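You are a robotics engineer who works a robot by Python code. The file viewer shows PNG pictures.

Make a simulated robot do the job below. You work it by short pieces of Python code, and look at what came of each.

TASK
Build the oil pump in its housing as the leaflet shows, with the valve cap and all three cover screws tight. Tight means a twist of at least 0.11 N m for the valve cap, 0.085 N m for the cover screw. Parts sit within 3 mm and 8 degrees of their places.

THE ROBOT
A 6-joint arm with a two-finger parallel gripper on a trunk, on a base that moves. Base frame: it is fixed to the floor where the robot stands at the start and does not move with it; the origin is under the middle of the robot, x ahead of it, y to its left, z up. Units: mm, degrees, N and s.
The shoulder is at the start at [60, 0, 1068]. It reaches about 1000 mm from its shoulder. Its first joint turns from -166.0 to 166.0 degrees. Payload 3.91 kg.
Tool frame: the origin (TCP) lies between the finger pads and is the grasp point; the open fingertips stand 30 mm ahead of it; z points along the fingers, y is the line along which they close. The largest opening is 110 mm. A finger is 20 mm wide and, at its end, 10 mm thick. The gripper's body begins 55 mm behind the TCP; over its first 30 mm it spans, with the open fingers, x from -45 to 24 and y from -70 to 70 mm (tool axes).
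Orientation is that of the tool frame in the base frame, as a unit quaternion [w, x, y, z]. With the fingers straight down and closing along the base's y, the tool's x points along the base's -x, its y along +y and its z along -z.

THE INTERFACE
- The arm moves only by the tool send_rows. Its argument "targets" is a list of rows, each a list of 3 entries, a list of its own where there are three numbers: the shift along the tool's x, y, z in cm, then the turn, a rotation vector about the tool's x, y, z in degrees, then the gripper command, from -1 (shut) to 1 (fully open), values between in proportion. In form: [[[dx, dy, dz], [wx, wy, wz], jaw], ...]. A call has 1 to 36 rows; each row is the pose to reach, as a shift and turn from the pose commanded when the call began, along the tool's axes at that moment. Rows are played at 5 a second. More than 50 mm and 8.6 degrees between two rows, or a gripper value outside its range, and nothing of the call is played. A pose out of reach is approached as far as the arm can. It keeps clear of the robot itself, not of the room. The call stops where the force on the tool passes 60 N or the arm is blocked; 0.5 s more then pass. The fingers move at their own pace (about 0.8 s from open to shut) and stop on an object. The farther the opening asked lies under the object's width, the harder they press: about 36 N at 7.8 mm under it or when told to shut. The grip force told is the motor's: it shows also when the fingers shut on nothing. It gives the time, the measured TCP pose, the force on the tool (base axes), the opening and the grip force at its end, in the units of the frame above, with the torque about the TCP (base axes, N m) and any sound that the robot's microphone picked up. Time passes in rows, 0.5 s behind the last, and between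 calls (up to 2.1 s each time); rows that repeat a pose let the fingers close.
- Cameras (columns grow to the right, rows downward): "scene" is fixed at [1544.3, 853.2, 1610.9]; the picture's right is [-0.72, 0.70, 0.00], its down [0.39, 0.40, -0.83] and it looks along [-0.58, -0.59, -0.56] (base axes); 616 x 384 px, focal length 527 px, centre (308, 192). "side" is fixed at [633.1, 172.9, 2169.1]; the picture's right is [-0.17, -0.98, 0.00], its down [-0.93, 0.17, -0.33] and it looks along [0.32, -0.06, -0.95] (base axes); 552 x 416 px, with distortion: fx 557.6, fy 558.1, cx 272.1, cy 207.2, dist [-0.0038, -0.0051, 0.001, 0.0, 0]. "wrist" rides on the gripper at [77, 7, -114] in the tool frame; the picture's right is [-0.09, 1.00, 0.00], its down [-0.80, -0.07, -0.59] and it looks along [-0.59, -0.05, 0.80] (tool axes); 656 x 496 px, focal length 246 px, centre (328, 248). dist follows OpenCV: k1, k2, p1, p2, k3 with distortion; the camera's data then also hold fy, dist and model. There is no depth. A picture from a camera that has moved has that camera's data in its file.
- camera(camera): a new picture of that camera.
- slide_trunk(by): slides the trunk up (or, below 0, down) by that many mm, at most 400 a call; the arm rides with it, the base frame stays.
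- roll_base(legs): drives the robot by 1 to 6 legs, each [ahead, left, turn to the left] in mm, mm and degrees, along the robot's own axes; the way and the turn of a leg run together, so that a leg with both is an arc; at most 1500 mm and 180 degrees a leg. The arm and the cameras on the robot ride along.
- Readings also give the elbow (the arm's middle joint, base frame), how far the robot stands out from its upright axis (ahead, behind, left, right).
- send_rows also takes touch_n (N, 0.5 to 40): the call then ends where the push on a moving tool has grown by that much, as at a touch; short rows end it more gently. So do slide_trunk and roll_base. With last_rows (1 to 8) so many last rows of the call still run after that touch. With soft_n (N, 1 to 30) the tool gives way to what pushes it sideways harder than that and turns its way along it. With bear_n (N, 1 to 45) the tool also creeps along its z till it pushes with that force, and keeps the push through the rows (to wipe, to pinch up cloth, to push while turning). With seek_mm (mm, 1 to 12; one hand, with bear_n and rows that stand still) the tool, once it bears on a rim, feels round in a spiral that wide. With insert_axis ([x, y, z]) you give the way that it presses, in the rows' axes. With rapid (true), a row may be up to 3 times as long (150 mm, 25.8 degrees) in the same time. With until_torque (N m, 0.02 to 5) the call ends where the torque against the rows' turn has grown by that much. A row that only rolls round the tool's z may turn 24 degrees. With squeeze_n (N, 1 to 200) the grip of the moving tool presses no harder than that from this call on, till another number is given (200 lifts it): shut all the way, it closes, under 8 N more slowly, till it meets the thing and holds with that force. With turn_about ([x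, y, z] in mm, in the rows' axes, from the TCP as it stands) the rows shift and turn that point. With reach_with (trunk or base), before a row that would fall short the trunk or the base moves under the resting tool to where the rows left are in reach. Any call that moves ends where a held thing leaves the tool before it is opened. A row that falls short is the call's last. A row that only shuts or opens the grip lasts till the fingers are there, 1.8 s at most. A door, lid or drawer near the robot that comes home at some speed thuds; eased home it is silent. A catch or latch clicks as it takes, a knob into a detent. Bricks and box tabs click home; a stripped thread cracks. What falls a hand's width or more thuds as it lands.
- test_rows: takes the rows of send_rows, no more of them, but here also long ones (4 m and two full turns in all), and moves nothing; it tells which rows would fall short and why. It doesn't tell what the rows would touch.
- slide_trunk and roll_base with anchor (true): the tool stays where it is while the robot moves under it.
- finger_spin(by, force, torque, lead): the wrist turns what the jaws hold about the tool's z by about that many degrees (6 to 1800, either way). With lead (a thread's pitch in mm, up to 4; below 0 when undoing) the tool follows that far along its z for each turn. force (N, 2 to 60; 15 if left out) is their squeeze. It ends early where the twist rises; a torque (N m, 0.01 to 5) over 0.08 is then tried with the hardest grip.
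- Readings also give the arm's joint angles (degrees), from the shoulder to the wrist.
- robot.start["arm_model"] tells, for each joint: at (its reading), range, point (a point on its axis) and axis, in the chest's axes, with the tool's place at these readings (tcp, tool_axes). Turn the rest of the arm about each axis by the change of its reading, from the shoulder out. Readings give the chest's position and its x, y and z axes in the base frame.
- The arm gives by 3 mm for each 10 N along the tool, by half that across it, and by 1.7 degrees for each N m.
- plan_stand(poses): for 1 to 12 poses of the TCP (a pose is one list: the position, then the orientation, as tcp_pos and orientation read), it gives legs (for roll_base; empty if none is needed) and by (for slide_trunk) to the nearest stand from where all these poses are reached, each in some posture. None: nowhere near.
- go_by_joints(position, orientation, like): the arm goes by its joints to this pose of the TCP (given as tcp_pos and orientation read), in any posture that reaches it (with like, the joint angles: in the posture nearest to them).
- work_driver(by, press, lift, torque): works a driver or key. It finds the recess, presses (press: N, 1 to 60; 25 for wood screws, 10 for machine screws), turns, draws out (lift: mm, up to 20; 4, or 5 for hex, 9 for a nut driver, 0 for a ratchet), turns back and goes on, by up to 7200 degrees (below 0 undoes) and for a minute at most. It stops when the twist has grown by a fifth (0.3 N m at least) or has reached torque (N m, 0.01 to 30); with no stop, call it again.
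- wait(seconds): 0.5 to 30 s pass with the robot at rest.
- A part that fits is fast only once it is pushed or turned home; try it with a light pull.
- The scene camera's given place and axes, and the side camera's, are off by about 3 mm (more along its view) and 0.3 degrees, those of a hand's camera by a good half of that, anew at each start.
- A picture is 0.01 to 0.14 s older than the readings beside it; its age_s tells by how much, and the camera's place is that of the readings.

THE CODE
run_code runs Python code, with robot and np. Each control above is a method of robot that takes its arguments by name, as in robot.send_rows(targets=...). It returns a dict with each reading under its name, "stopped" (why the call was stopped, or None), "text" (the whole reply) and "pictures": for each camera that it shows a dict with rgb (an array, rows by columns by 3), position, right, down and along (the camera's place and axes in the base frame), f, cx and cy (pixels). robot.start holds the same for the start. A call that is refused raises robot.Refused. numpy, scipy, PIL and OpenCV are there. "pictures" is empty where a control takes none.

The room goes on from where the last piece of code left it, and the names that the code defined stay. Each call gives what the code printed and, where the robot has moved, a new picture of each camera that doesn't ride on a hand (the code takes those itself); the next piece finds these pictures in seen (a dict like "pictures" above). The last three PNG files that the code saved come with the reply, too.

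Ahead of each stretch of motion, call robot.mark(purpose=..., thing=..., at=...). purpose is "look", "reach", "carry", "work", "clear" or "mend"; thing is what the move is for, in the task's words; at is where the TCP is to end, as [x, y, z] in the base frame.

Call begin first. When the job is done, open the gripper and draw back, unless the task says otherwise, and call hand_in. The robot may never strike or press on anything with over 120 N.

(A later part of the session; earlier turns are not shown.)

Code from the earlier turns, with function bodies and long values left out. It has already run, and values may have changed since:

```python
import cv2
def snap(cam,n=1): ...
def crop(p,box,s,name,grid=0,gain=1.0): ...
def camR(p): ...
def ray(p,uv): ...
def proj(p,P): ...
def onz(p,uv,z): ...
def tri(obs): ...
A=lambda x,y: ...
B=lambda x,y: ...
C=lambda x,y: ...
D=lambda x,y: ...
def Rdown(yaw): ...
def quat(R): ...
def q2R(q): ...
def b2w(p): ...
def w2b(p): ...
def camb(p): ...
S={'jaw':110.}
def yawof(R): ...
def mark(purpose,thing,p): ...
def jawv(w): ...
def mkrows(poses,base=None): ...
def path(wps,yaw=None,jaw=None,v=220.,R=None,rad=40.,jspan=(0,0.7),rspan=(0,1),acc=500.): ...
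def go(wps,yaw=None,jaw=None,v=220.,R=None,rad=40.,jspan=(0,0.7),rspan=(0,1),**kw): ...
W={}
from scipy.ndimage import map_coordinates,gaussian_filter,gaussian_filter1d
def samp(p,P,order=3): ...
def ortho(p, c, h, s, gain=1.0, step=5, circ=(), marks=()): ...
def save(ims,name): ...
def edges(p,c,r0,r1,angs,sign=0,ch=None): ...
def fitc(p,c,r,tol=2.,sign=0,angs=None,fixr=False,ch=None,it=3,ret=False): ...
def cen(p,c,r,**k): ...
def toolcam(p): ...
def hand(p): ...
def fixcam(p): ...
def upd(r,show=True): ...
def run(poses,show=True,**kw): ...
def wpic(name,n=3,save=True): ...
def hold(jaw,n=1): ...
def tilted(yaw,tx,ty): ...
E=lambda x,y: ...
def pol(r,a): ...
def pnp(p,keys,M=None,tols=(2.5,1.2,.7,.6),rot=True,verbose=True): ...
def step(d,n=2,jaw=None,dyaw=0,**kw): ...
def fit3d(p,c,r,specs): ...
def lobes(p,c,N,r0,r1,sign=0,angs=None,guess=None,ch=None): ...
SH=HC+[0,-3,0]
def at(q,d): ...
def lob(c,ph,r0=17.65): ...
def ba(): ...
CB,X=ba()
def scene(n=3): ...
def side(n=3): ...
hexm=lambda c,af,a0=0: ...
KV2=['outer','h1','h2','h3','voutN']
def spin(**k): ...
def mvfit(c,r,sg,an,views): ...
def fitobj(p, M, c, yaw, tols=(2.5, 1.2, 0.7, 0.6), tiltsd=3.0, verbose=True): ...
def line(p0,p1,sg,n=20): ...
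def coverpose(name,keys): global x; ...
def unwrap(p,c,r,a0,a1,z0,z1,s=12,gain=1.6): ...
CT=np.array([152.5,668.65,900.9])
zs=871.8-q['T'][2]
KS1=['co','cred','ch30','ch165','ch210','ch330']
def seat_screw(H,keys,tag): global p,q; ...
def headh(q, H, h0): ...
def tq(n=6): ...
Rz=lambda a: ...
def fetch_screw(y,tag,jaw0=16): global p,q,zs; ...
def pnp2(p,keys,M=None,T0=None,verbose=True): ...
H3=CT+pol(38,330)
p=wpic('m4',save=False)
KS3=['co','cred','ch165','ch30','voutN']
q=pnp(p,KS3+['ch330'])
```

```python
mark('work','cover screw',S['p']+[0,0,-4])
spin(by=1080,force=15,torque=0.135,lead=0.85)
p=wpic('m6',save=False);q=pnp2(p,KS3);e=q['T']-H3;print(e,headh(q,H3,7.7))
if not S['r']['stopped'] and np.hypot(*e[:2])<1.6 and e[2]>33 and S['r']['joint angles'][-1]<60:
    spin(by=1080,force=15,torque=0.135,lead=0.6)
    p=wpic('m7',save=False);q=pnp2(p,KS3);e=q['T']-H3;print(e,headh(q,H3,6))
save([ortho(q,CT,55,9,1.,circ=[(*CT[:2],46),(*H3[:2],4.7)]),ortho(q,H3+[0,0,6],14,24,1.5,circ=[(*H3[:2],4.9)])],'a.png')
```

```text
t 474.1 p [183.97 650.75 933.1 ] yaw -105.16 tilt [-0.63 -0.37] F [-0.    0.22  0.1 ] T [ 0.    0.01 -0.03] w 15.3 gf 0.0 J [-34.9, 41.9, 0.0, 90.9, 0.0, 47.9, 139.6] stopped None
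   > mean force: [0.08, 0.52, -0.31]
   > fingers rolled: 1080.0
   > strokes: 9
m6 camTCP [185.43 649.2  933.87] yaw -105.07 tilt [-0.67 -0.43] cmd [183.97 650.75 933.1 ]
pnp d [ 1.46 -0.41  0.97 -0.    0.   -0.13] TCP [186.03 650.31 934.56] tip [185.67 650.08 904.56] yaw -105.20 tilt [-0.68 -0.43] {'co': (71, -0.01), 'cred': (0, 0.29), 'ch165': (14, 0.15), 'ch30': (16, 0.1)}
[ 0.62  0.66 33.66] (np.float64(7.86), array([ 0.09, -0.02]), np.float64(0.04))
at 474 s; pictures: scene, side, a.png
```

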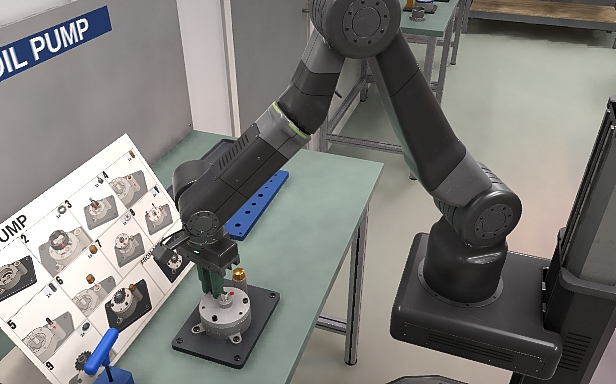

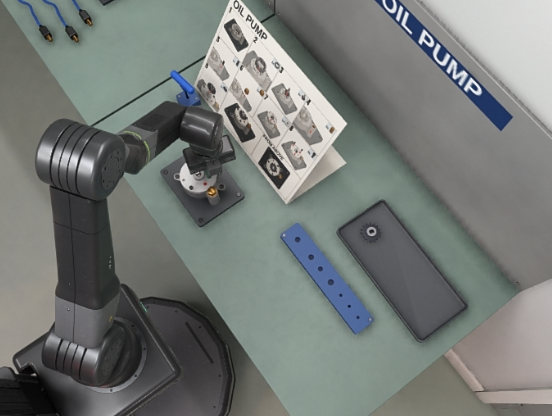

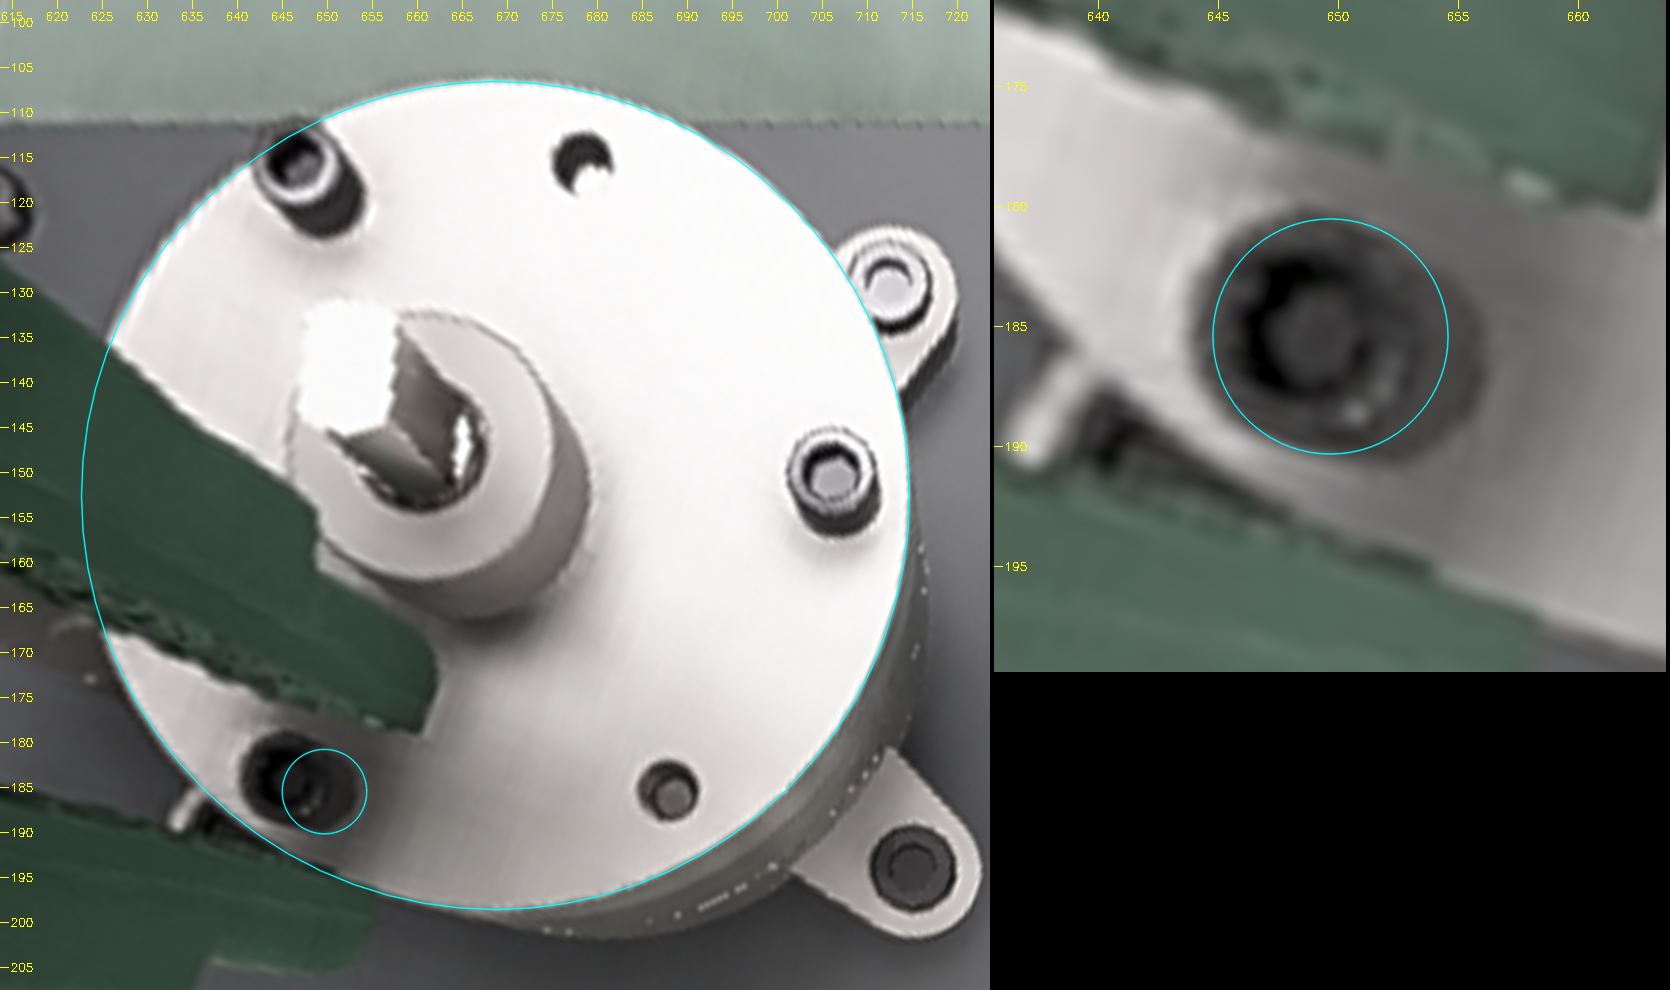

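```python
S['p']=q['T'].copy();S['R']=tilted(-105.15,-.55,-.35);b=S['p']+[-.4,-.4,.2]
run([(b,Rdown(y),15.3) for y in(-101,-90,-68,-46,-25,-11,-5)])
p=wpic('m7',save=False);q=pnp2(p,KS3);e=q['T']-H3;print(e,headh(q,H3,7.7))
if np.hypot(*e[:2])<1.6 and e[2]>33:
    spin(by=1080,force=15,torque=0.135,lead=0.4)
    p=wpic('m8',save=False);q=pnp2(p,KS3);e=q['T']-H3;print(e,headh(q,H3,6))
save([ortho(q,CT,55,9,1.,circ=[(*CT[:2],46),(*H3[:2],4.7)]),ortho(q,H3+[0,0,6],14,24,1.5,circ=[(*H3[:2],4.9)])],'a.png')
```

```text
t 475.9 p [183.35 649.05 932.8 ] yaw -4.70 tilt [-0.21  0.14] F [-0.71 -0.32 -0.5 ] T [ 0.01 -0.   -0.01] w 15.3 gf 0.0 J [-34.8, 41.7, 0.0, 91.4, 0.2, 47.0, 38.9] stopped None
m7 camTCP [184.01 648.21 934.12] yaw -4.58 tilt [-0.22 -0.03] cmd [185.63 649.91 934.76]
pnp d [ 0.   -0.25  0.49 -0.09  0.15  0.01] TCP [184.77 649.16 934.72] tip [184.58 649.1  904.72] yaw -4.57 tilt [-0.37 -0.12] {'co': (69, -0.0), 'cred': (7, -0.01), 'ch165': (13, 0.17), 'ch30': (14, 0.16), 'voutN': (26, 0.1)}
[-0.64 -0.49 33.82] (np.float64(7.87), array([-0.01, -0.07]), np.float64(0.05))
t 527.1 p [185.1  649.19 934.2 ] yaw 60.15 tilt [-0.67 -0.03] F [-0.05  0.36  0.  ] T [-0.02 -0.    0.03] w 16.1 gf 0.0 J [-34.7, 41.8, 0.0, 91.0, 0.4, 47.7, -26.2] stopped the twist at the wrist rose to the torque asked for
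   > mean force: [0.31, 0.96, 0.03]
   > fingers rolled: 694.0
   > strokes: 10
   > stopped: the twist at the wrist rose to the torque asked for
m8 camTCP [185.42 647.31 933.91] yaw 60.18 tilt [-0.52 -0.17] cmd [185.1  649.19 934.2 ]
pnp d [ 0.37 -0.7   0.21 -0.03  0.08 -0.04] TCP [185.84 648.22 934.54] tip [185.53 648.11 904.54] yaw 60.14 tilt [-0.6 -0.2] {'co': (70, -0.0), 'cred': (8, -0.02), 'ch165': (15, 0.05), 'ch30': (0, 0.3), 'voutN': (25, 0.05)}
[ 0.43 -1.43 33.64] (np.float64(6.05), array([ 0.03, -0.02]), np.float64(0.05))
at 527 s; pictures: scene, side, a.png
```

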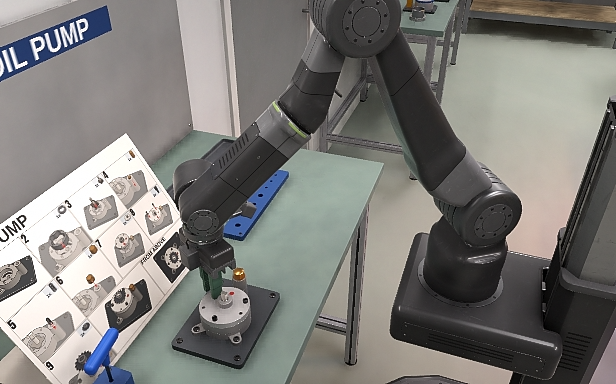

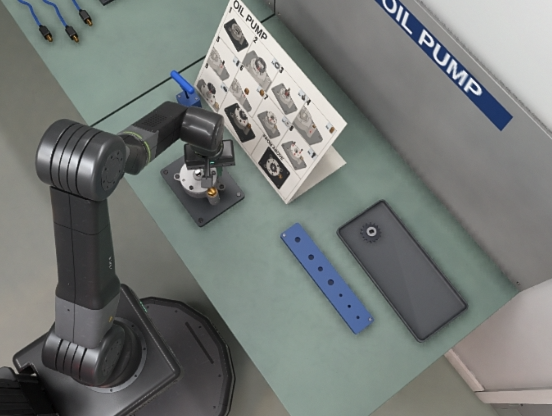

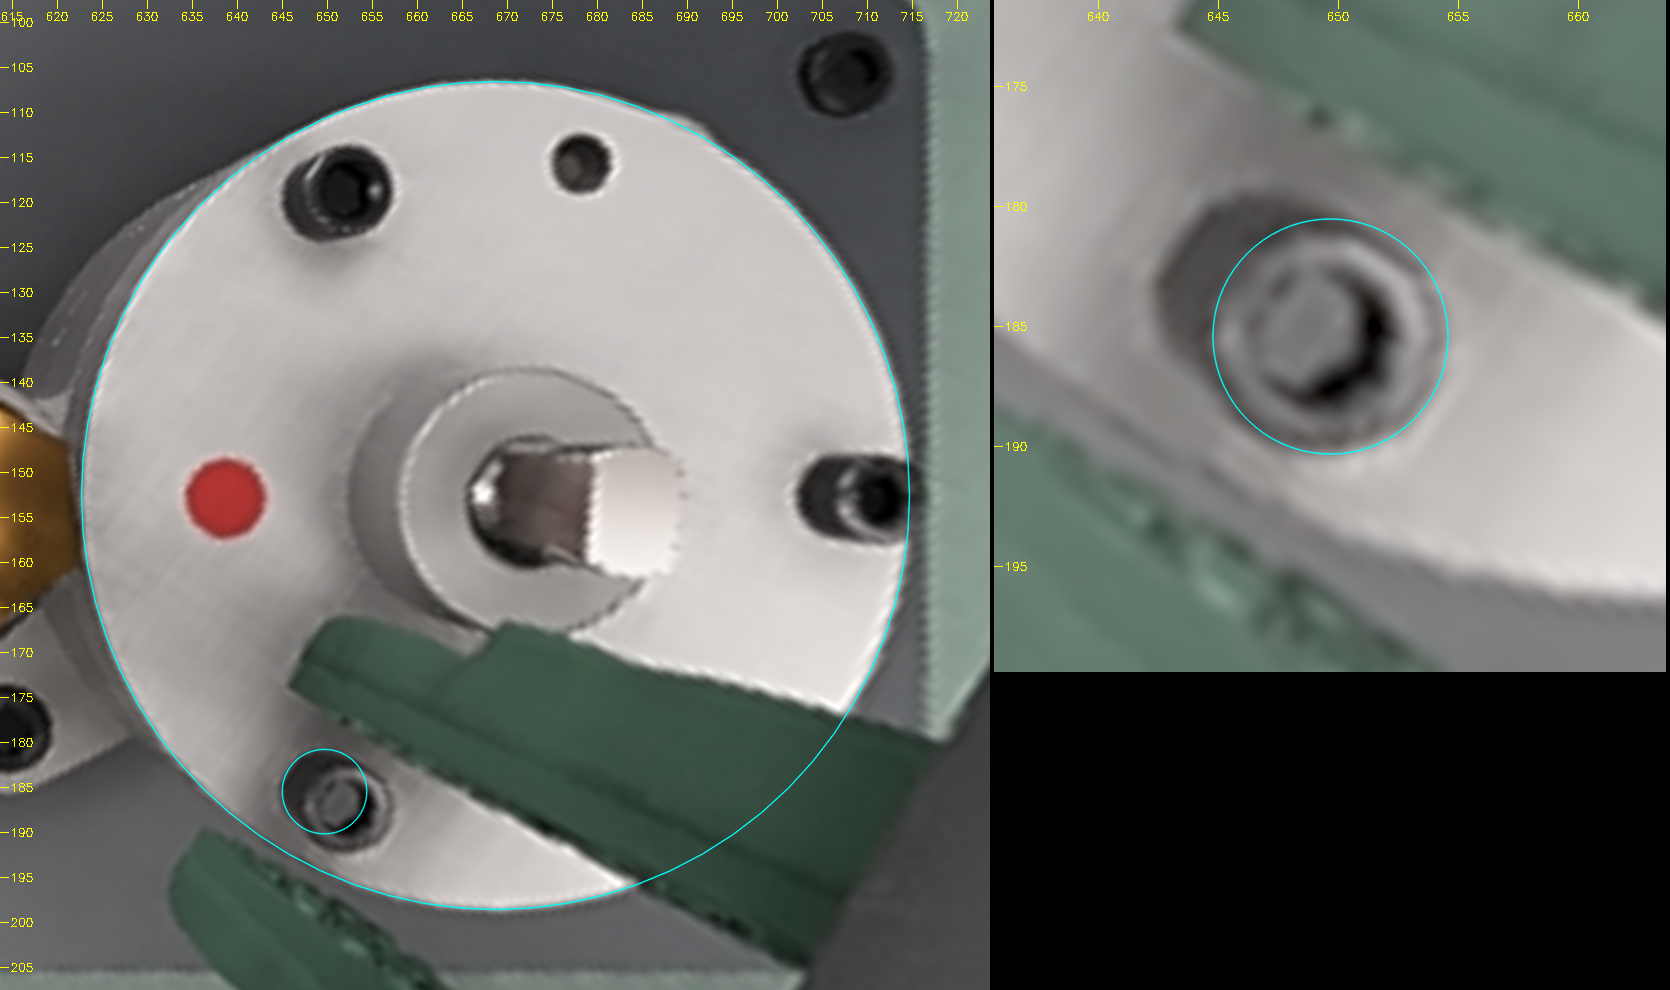

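```python
def dd(c,ang,r,hw,n=48):
    o=[]
    for t in np.linspace(0,2*np.pi,n,endpoint=False):
        u,v=r*np.cos(t),np.clip(r*np.sin(t),-hw,hw);a=np.radians(ang);o.append((c[0]+u*np.cos(a)-v*np.sin(a),c[1]+u*np.sin(a)+v*np.cos(a)))
    return o
qs=[q,pnp2(W['m6'],KS3,verbose=False),pnp2(W['m7'],KS3,verbose=False),pnp(W['k7'],KS1,verbose=False)]
r1=np.hstack([ortho(k,SH+[0,0,39],10,20,marks=dd(SH,-4.7,5.8,3.9)) for k in qs])
SP=np.array([413.9,308.9,865.9])
r2=np.hstack([ortho(CB['a3'],SP,12.5,16,1.4),ortho(CB['a2'],SP,12.5,16,1.4),ortho(CB['a3'],SP,25,8,1.8),ortho(CB['a1'],SP,25,8,1.8)])
save([np.vstack([r1,r2])],'a.png')
crop(W['b1'],(470,245,570,300),12,'b.png')
```

```text
at 527 s; pictures: a.png, b.png
```

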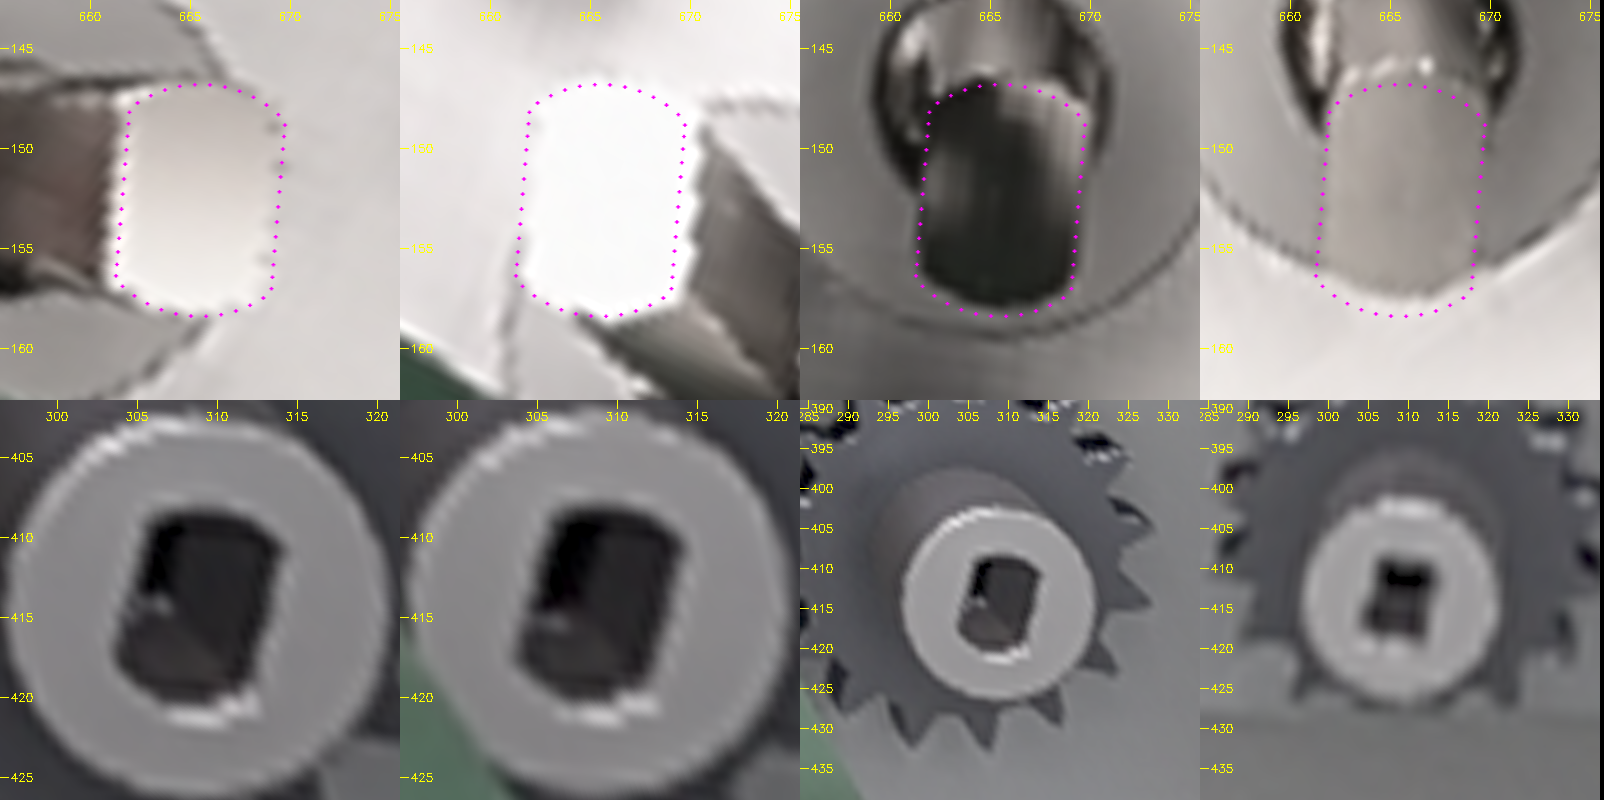

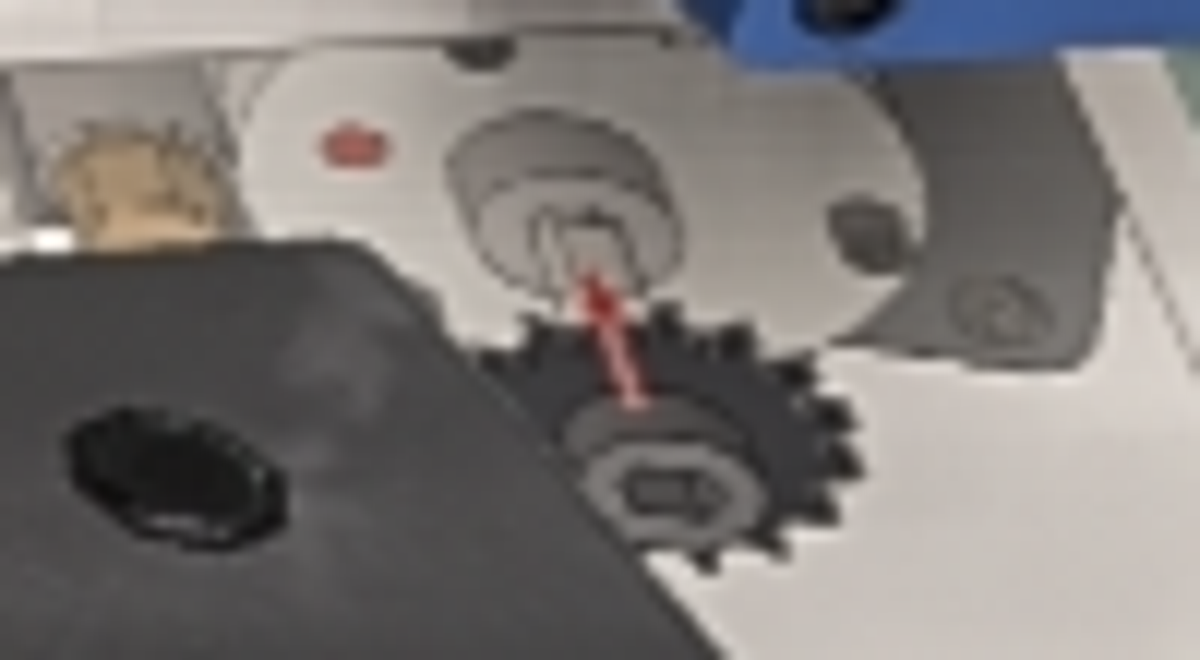

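```python
S['p']=q['T'].copy();S['R']=tilted(60.15,-.55,-.08)
mark('clear','cover screw',S['p']+[0,0,42])
go([S['p']+[0,0,42]],R=S['R'],v=150)
mark('reach','sprocket',[414.3,308.9,890])
go([[250,430,980],[408,314,945],[414.3,308.9,912]],yaw=-13,jaw=38,jspan=(.2,1),rad=60)
p=wpic('n1',save=False)
for z in(865,866,867):print(z,fitc(p,[414.3,308.9,z],12,3,-1),fitc(CB['a3'],[414.3,308.9,z],12,2,-1))
o=fitc(p,[414.3,308.9,866],12,3,-1)
save([ortho(p,[414.3,308.9,866],16,20,1.4,marks=dd(o,-13,6.5,4.35)),ortho(p,[414.3,308.9,856],32,10,1.8,circ=[(o[0],o[1],12)])],'a.png')
```

```text
t 528.1 p [184.34 649.01 976.  ] yaw 60.15 tilt [-0.62 -0.19] F [ 0.23 -1.34  0.7 ] T [0.04 0.01 0.02] w 16.1 gf 0.1 J [-34.7, 37.4, 0.0, 89.6, 0.3, 53.4, -26.1] stopped None
t 531.9 p [411.49 309.41 910.5 ] yaw -13.06 tilt [-0.1   0.21] F [-0.    0.45 -0.1 ] T [ 0.   -0.02  0.  ] w 38.4 gf 0.0 J [4.6, 62.3, 0.0, 52.0, 0.2, 65.7, 8.0] stopped None
n1 camTCP [411.35 308.77 910.18] yaw -13.00 tilt [-0.21  0.14] cmd [414.3 308.9 912. ]
865 [413.89 308.75  11.95   0.06] [414.95 309.3   12.     0.06]
866 [413.41 308.9   11.87   0.05] [414.24 308.7   11.92   0.05]
867 [412.93 309.04  11.8    0.06] [413.53 308.1   11.84   0.05]
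at 532 s; pictures: scene, side, a.png
```

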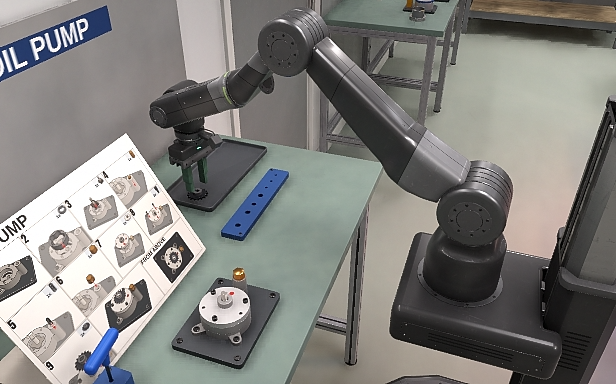

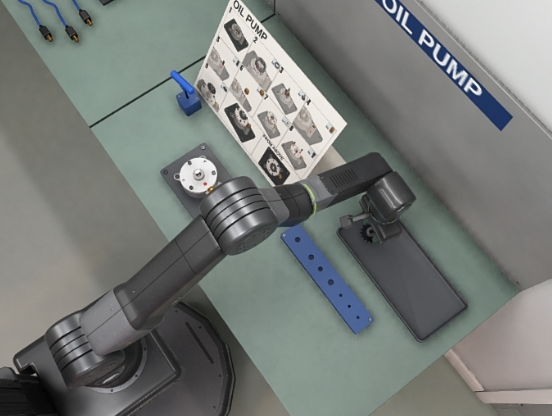

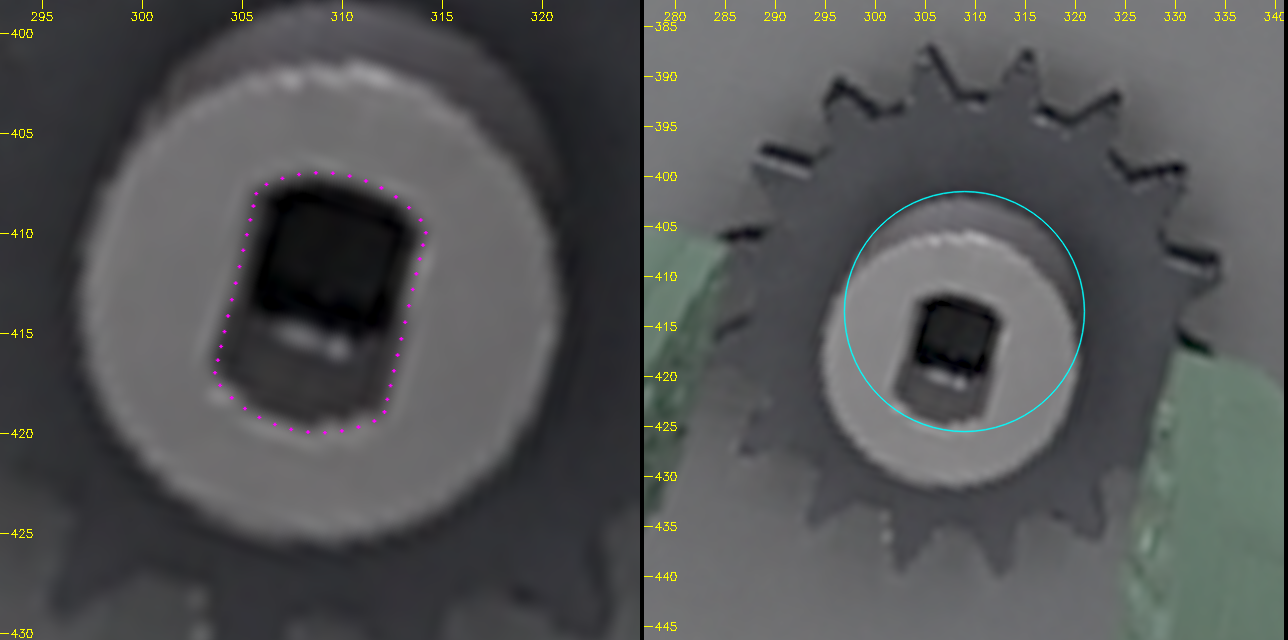

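```python
def slot(p,c,ang,hw=4.3,L=3.8,sg=1):
    out=[]
    for s in(-1,1):
        u=np.linspace(-L,L,21);v=np.arange(hw-1.3,hw+1.3,.03)*s
        P=np.array(c,float)+u[:,None,None]*pol(1,ang)+v[None,:,None]*pol(1,ang+90)
        G=sg*gaussian_filter1d(samp(p,P).mean(2),8,axis=1,order=1,mode='nearest');e=v[G.argmax(1)];out.append(np.polyfit(u,e,1))
    out=np.array(out);return dict(ang=ang+np.degrees(out[:,0]),off=round(out[:,1].mean(),2),w=round(out[1,1]-out[0,1],2))
print(slot(p,[o[0],o[1],866],-13),slot(CB['a3'],[414.24,308.7,866],-13),slot(CB['a2'],[414.24,308.7,866],-13))
print('shaft',slot(qs[2],SH+[-.2,0,38.3],-4.7,3.8,3.3),slot(pnp(W['h6'],KV2,verbose=False),SH+[-.2,0,38.3],-4.7,3.9,3.3,-1),slot(qs[0],SH+[-.2,0,38.3],-4.7,3.9,3.3,-1),slot(qs[1],SH+[-.2,0,38.3],-4.7,3.9,3.3,-1))
S['p']=p['T'].copy()
tg=np.array([413.7,308.8,890.0])
mark('reach','sprocket',tg)
r=run(path([tg+[0,0,10],tg],yaw=-13,jaw=32,v=70)+[(tg,Rdown(-13),0)],squeeze_n=200)
p=wpic('n2',save=False)
for z in(-23.5,-24.5,-25.5):print(z,fitc(hand(p),[0,0,z],12,2,-1,np.r_[-60:61:4,120:241:4]))
o=fitc(hand(p),[0,0,-24.5],12,2,-1,np.r_[-60:61:4,120:241:4]);print(slot(hand(p),[o[0],o[1],-24.5],0))
save([ortho(hand(p),[0,0,-24.5],16,20,1.4,marks=dd(o,0,6.5,4.35))],'a.png')
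```

```text
{'ang': array([-17.58,  -9.48]), 'off': np.float64(-0.03), 'w': np.float64(8.57)} {'ang': array([-16.38, -13.62]), 'off': np.float64(0.01), 'w': np.float64(8.81)} {'ang': array([-15.56, -14.62]), 'off': np.float64(0.06), 'w': np.float64(8.62)}
shaft {'ang': array([-7.88, 11.69]), 'off': np.float64(-0.11), 'w': np.float64(7.7)} {'ang': array([-3.62, -4.73]), 'off': np.float64(0.17), 'w': np.float64(8.06)} {'ang': array([-5.84, -4.55]), 'off': np.float64(0.03), 'w': np.float64(7.89)} {'ang': array([-5.58, -4.87]), 'off': np.float64(0.3), 'w': np.float64(8.33)}
t 533.3 p [414.26 308.93 890.4 ] yaw -13.07 tilt [0.21 0.35] F [-0.81  0.4   0.3 ] T [ 0.01 -0.03  0.  ] w 22.9 gf 35.7 J [4.6, 64.1, 0.0, 51.7, 0.5, 63.9, 7.9] stopped None
n2 camTCP [415.14 308.63 890.81] yaw -12.96 tilt [0.14 0.41] cmd [413.7 308.8 890. ]
-23.5 [-1.18 -0.08 11.79  0.05]
-24.5 [-0.63 -0.12 11.88  0.05]
-25.5 [-0.07 -0.15 11.97  0.05]
{'ang': array([-3.42,  2.66]), 'off': np.float64(0.02), 'w': np.float64(8.62)}
at 533 s; pictures: scene, side, a.png
```

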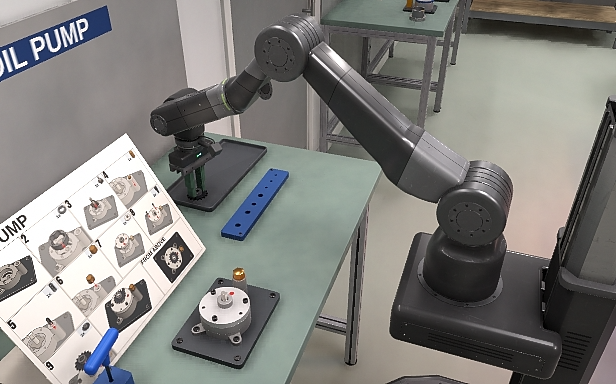

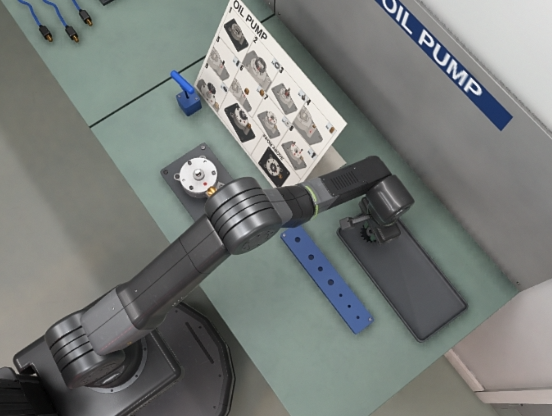

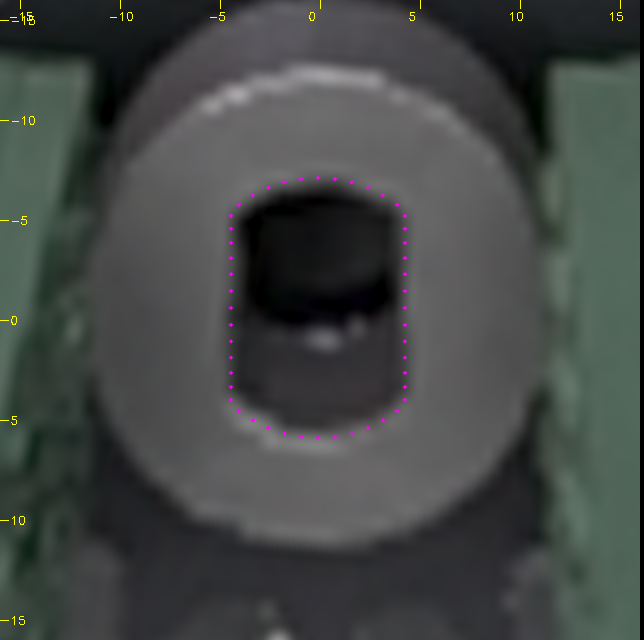

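```python
SB=np.array([-.7,-.2,-38.1]);STP=SH+[-.2,.1,38.3]
S['p']=(S['pm']+p['T']+S['p'])/3+[.5,.5,.5]
tg=STP-Rz(-3.8)@SB
mark('carry','sprocket',tg-[0,0,15])
go([S['p']+[0,0,75],[250,435,995],tg+[0,0,32],tg+[0,0,8]],yaw=-3.8,rad=45,rspan=(.1,.9))
KK=['co','cred','ch165','lug','p2','p3','eL','eR','voutN']
p=wpic('n3',save=False);q=pnp2(p,KK);print(at(q,SB)-STP);q=pnp2(p,['co','ch165','voutN']);print(at(q,SB)-STP)
o=fitc(hand(p),[0,0,-24.5],12,2,-1,np.r_[-60:61:4,120:241:4]);print(o)
crop(p,(220,100,440,270),6,'b.png',10,gain=1.1)
```

```text
t 537.3 p [152.55 665.27 974.7 ] yaw -3.87 tilt [-0.17  0.3 ] F [ 0.45  0.23 -1.1 ] T [-0.02 -0.02 -0.02] w 22.9 gf 36.3 J [-38.7, 35.6, 0.0, 93.4, 0.3, 50.8, 42.0] stopped None
n3 camTCP [154.41 666.37 975.34] yaw -3.88 tilt [-0.08  0.27] cmd [153.11 665.75 974.4 ]
pnp d [ 0.12  0.73  0.53 -0.17 -0.04  0.05] TCP [153.89 666.56 975.62] tip [153.87 666.61 945.62] yaw -3.83 tilt [-0.04  0.1 ] {'co': (61, -0.09), 'cred': (6, -0.06), 'ch165': (11, 0.09), 'lug': (26, 0.06), 'p2': (26, -0.05), 'p3': (25, 0.08), 'eL': (24, 0.0), 'eR': (27, 0.05), 'voutN': (22, 0.07)}
[0.75 0.87 9.22]
pnp d [ 0.22  0.57  1.31 -0.09  0.03  0.06] TCP [153.86 666.56 976.29] tip [153.8  666.65 946.29] yaw -3.82 tilt [-0.11  0.18] {'co': (58, -0.0), 'ch165': (18, 0.06), 'voutN': (28, 0.03)}
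[0.67 0.93 9.89]
[-0.62 -0.07 11.78  0.1 ]
at 537 s; pictures: scene, side, b.png
```

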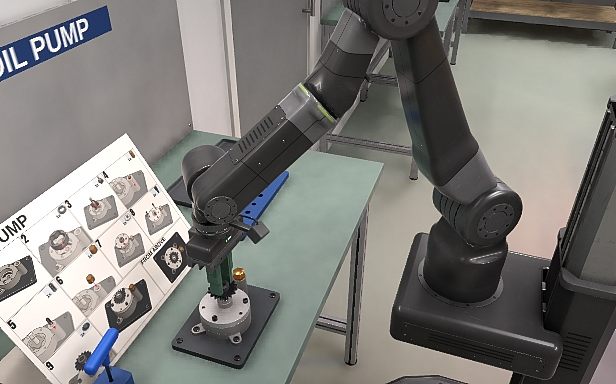

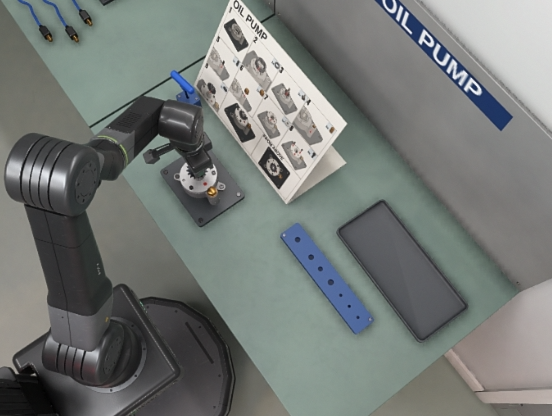

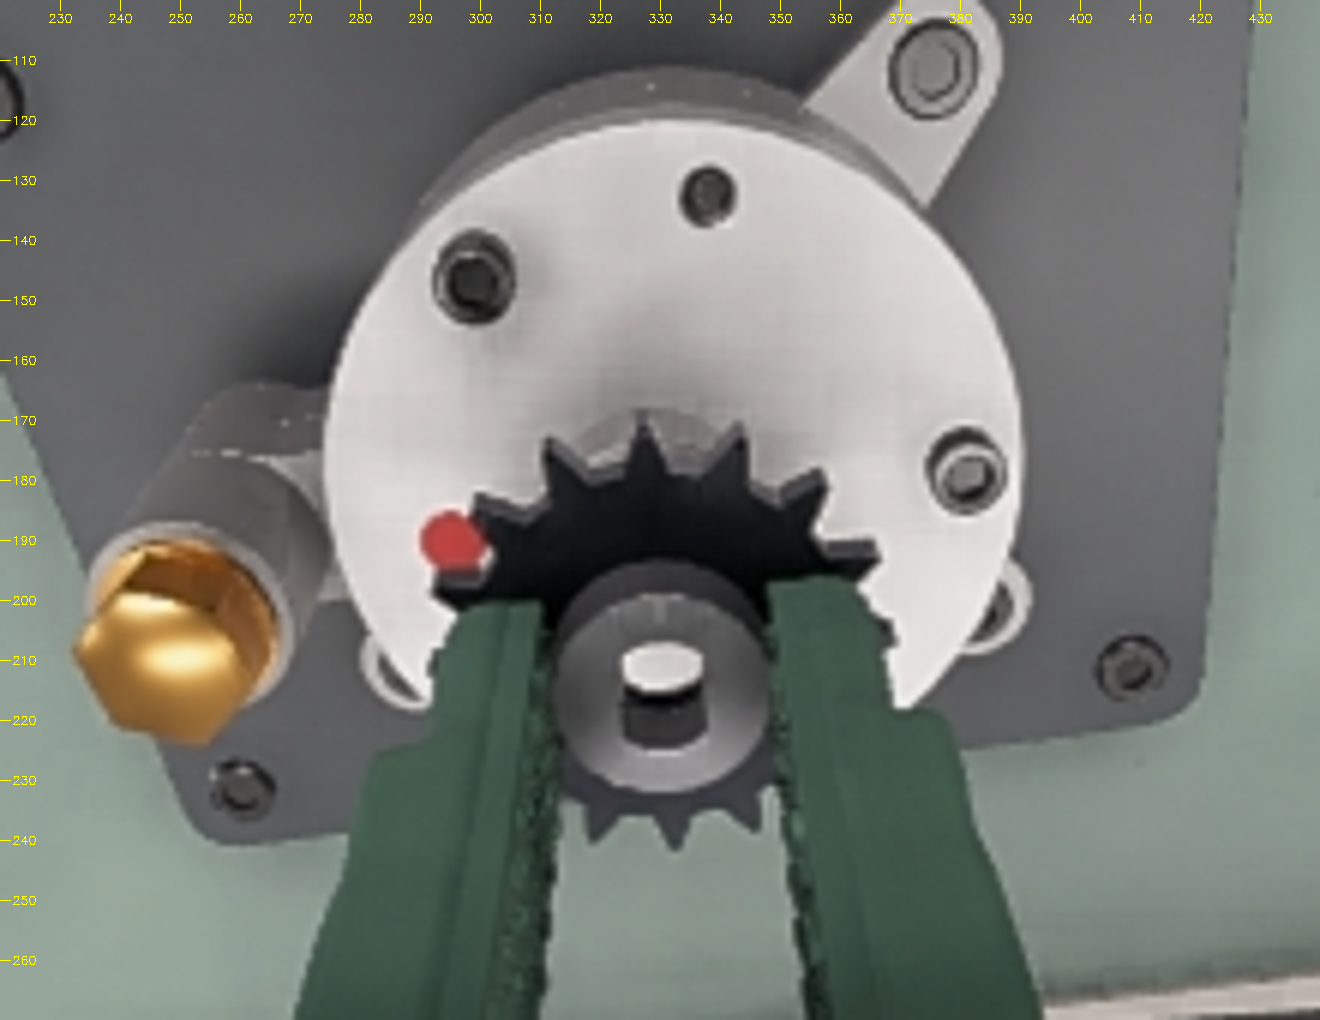

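```python
KK=['co','ch165','voutN']
S['p']=q['T'].copy();e=STP+[0,0,1.2]-at(q,SB);b=S['p']+e*[.85,.85,1]
run([(b+[0,0,-e[2]*f],S['R'],0) for f in(.65,.3,.08,0)])
p=wpic('n4',save=False);q=pnp2(p,KK);print(at(q,SB)-STP)
save([ortho(q,STP,14,24,1.2,marks=dd(STP,-4.8,5.8,3.9))],'a.png')
```

```text
t 538.3 p [152.9  667.33 965.5 ] yaw -3.87 tilt [-0.17  0.3 ] F [ 0.58  0.05 -0.2 ] T [-0.01 -0.04  0.03] w 22.9 gf 35.6 J [-38.7, 36.4, 0.0, 93.9, 0.3, 49.5, 42.0] stopped None
n4 camTCP [152.93 664.53 966.67] yaw -3.86 tilt [0.01 0.21] cmd [153.29 665.77 967.6 ]
pnp d [-0.35  0.19  0.41 -0.11  0.12  0.1 ] TCP [152.93 666.25 967.4 ] tip [152.86 666.3  937.4 ] yaw -3.76 tilt [-0.12  0.09] {'co': (63, 0.01), 'ch165': (16, -0.0), 'voutN': (29, 0.07)}
[-0.26  0.56  1.01]
at 538 s; pictures: scene, side, a.png
```

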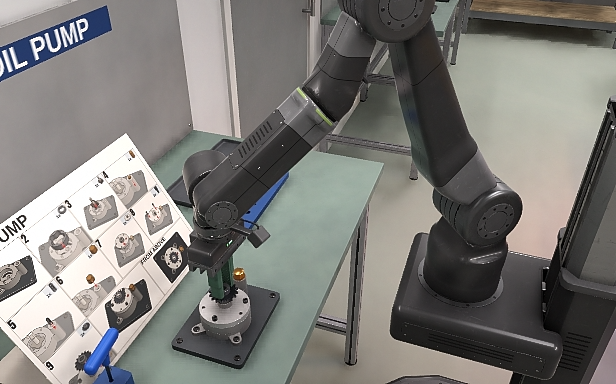

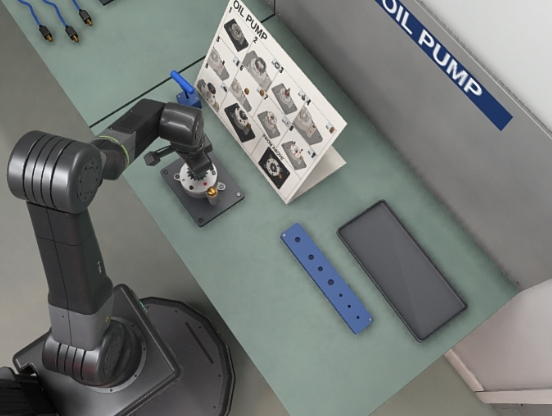

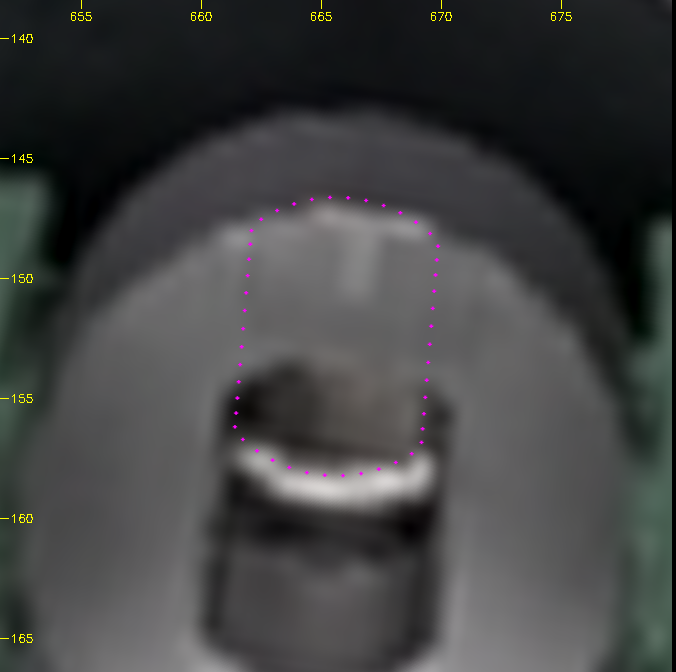

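```python
S['p']=q['T'].copy();b=S['p']+[0,-.5,0]
mark('work','sprocket',b+[0,0,-16])
r=run([(b+[0,0,-d],S['R'],0) for d in(.2,.9,1.8,3,4.5,7,10,13,15,17,19,21)],touch_n=6)
p=wpic('n5',save=False);q=pnp2(p,KK);print(at(q,SB)-STP)
o=fitc(hand(p),[0,0,-24.5],12,2,-1,np.r_[-60:61:4,120:241:4]);print(o)
save([ortho(q,STP,14,24,1.2,marks=dd(STP,-4.8,5.8,3.9))],'a.png')
```

```text
t 541.0 p [152.83 663.57 951.6 ] yaw -3.87 tilt [-0.17  0.3 ] F [-0.36  0.85 -0.8 ] T [-0.   -0.01  0.02] w 22.8 gf 35.9 J [-38.6, 37.8, 0.0, 94.5, 0.4, 47.5, 41.8] stopped stopped in row 11: the force on the tool changed by as much as was asked; the commanded pose now lies on the row's line, as far along as the tool got
   > stopped in row 11: the force on the tool changed by as much as was asked; the commanded pose now lies on the row's line, as far along as the tool got
   (resynced)
n5 camTCP [152.67 664.38 952.71] yaw -3.91 tilt [-0.03  0.24] cmd [152.83 663.57 951.6 ]
pnp d [ 0.12  1.22  1.66 -0.14  0.14  0.13] TCP [153.06 665.21 953.67] tip [152.97 665.26 923.68] yaw -3.78 tilt [-0.17  0.1 ] {'co': (68, 0.04), 'ch165': (13, 0.05), 'voutN': (23, 0.1)}
[ -0.17  -0.48 -12.72]
[-0.59 -0.11 11.76  0.09]
at 541 s; pictures: scene, side, a.png
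```

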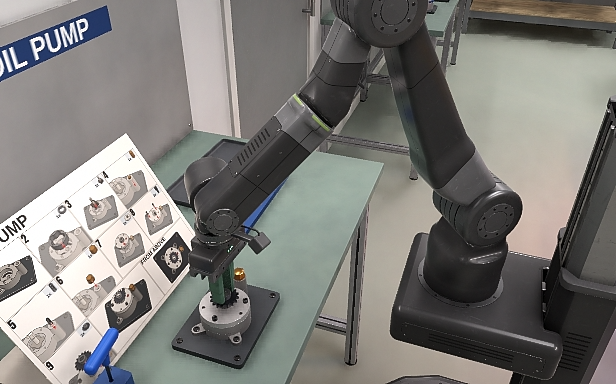

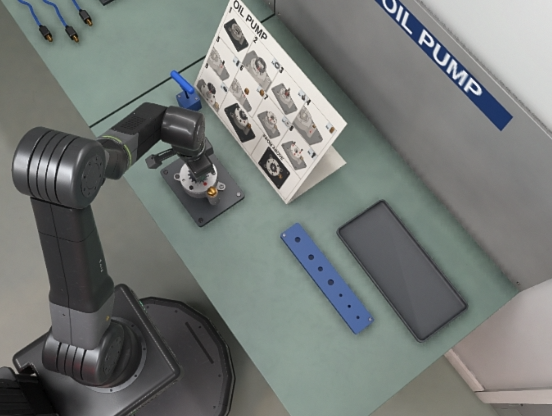

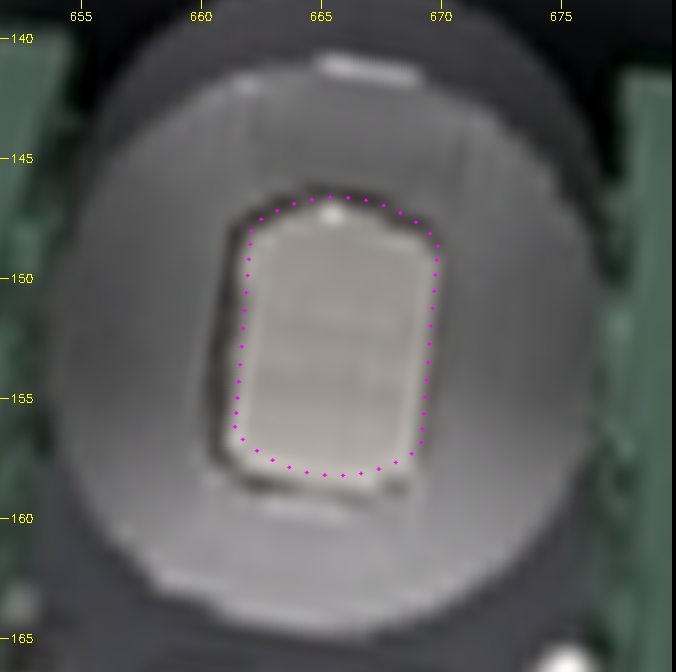

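```python
S['p']=q['T'].copy();b=S['p']+[0,.25,0]
r=run([(b+[0,0,-d],S['R'],0) for d in(1.5,3,4.5,6,7.5,9,10.5,12)],touch_n=20)
p=wpic('n6',save=False);q=pnp2(p,KK);print(at(q,SB)-STP)
o=fitc(hand(p),[0,0,-24.5],12,2,-1,np.r_[-60:61:4,120:241:4]);print(o)
save([ortho(q,STP,14,24,1.2,marks=dd(STP,-4.8,5.8,3.9))],'a.png')
sc=scene();crop(sc,(185,255,275,345),9,'c.png',5,gain=1.2)
```

```text
t 543.1 p [153.54 665.46 950.3 ] yaw -3.87 tilt [-0.27  0.24] F [-2.28  0.57  0.8 ] T [ 0.05  0.04 -0.02] w 22.8 gf 35.8 J [-38.5, 38.1, 0.0, 94.4, 0.4, 47.4, 41.7] stopped stopped in row 8: the force on the tool changed by as much as was asked; the commanded pose now lies on the row's line, as far along as the tool got
   > stopped in row 8: the force on the tool changed by as much as was asked; the commanded pose now lies on the row's line, as far along as the tool got
   (resynced)
n6 camTCP [153.48 665.72 951.35] yaw -3.89 tilt [-0.16  0.15] cmd [153.54 665.46 950.3 ]
pnp d [-0.29 -0.06  1.2  -0.13  0.11  0.04] TCP [153.43 665.56 951.95] tip [153.29 665.58 921.95] yaw -3.85 tilt [-0.27  0.03] {'co': (64, 0.03), 'ch165': (17, 0.08), 'voutN': (21, 0.05)}
[  0.14  -0.17 -14.45]
[ 0.32 -0.12 11.89  0.09]
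at 543 s; pictures: scene, side, a.png, c.png
```

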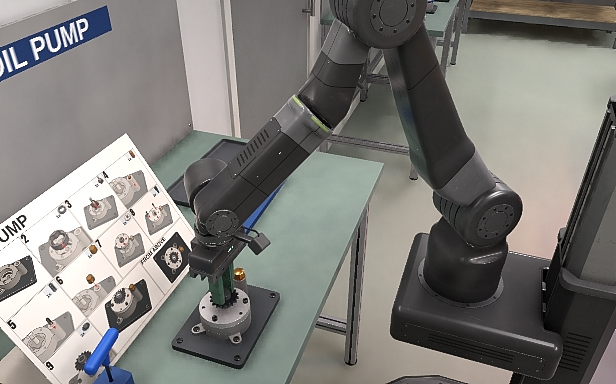

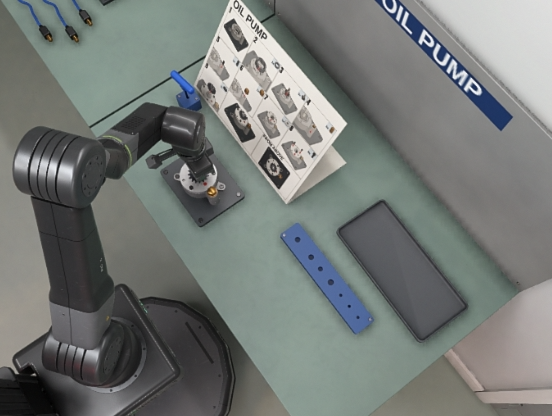

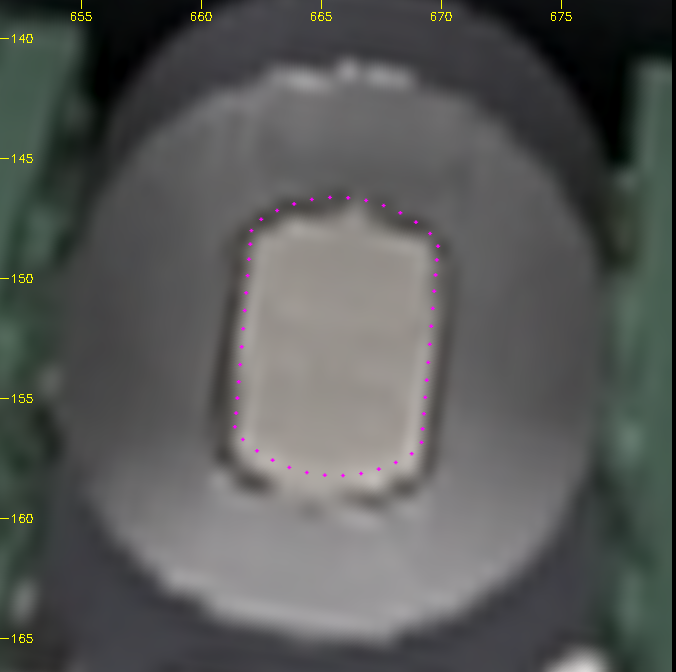

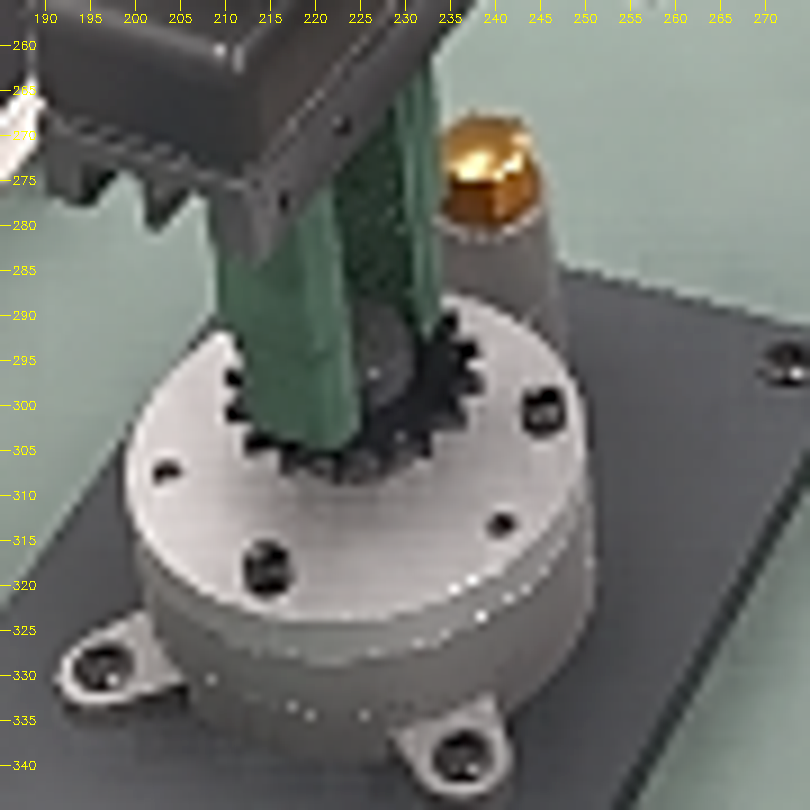

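```python
def rect(p,src):
    dst=np.array([[581.3,95.6],[740.8,95.6],[740.8,209.6],[581.3,209.6]]);dst=(dst-[565,80])*5
    Hh=cv2.getPerspectiveTransform((np.array(src)/2.5-.5).astype(np.float32),dst.astype(np.float32))
    return cv2.warpPerspective(p['rgb'],Hh,(950,725),flags=cv2.INTER_CUBIC)
save([rect(W['a1'],[(1331,423),(1539,405),(1617,527),(1387,544)]),rect(W['k7'],[(179,557),(417,657),(320,797),(40,704)])],'a.png')
```

```text
at 543 s; pictures: a.png
```

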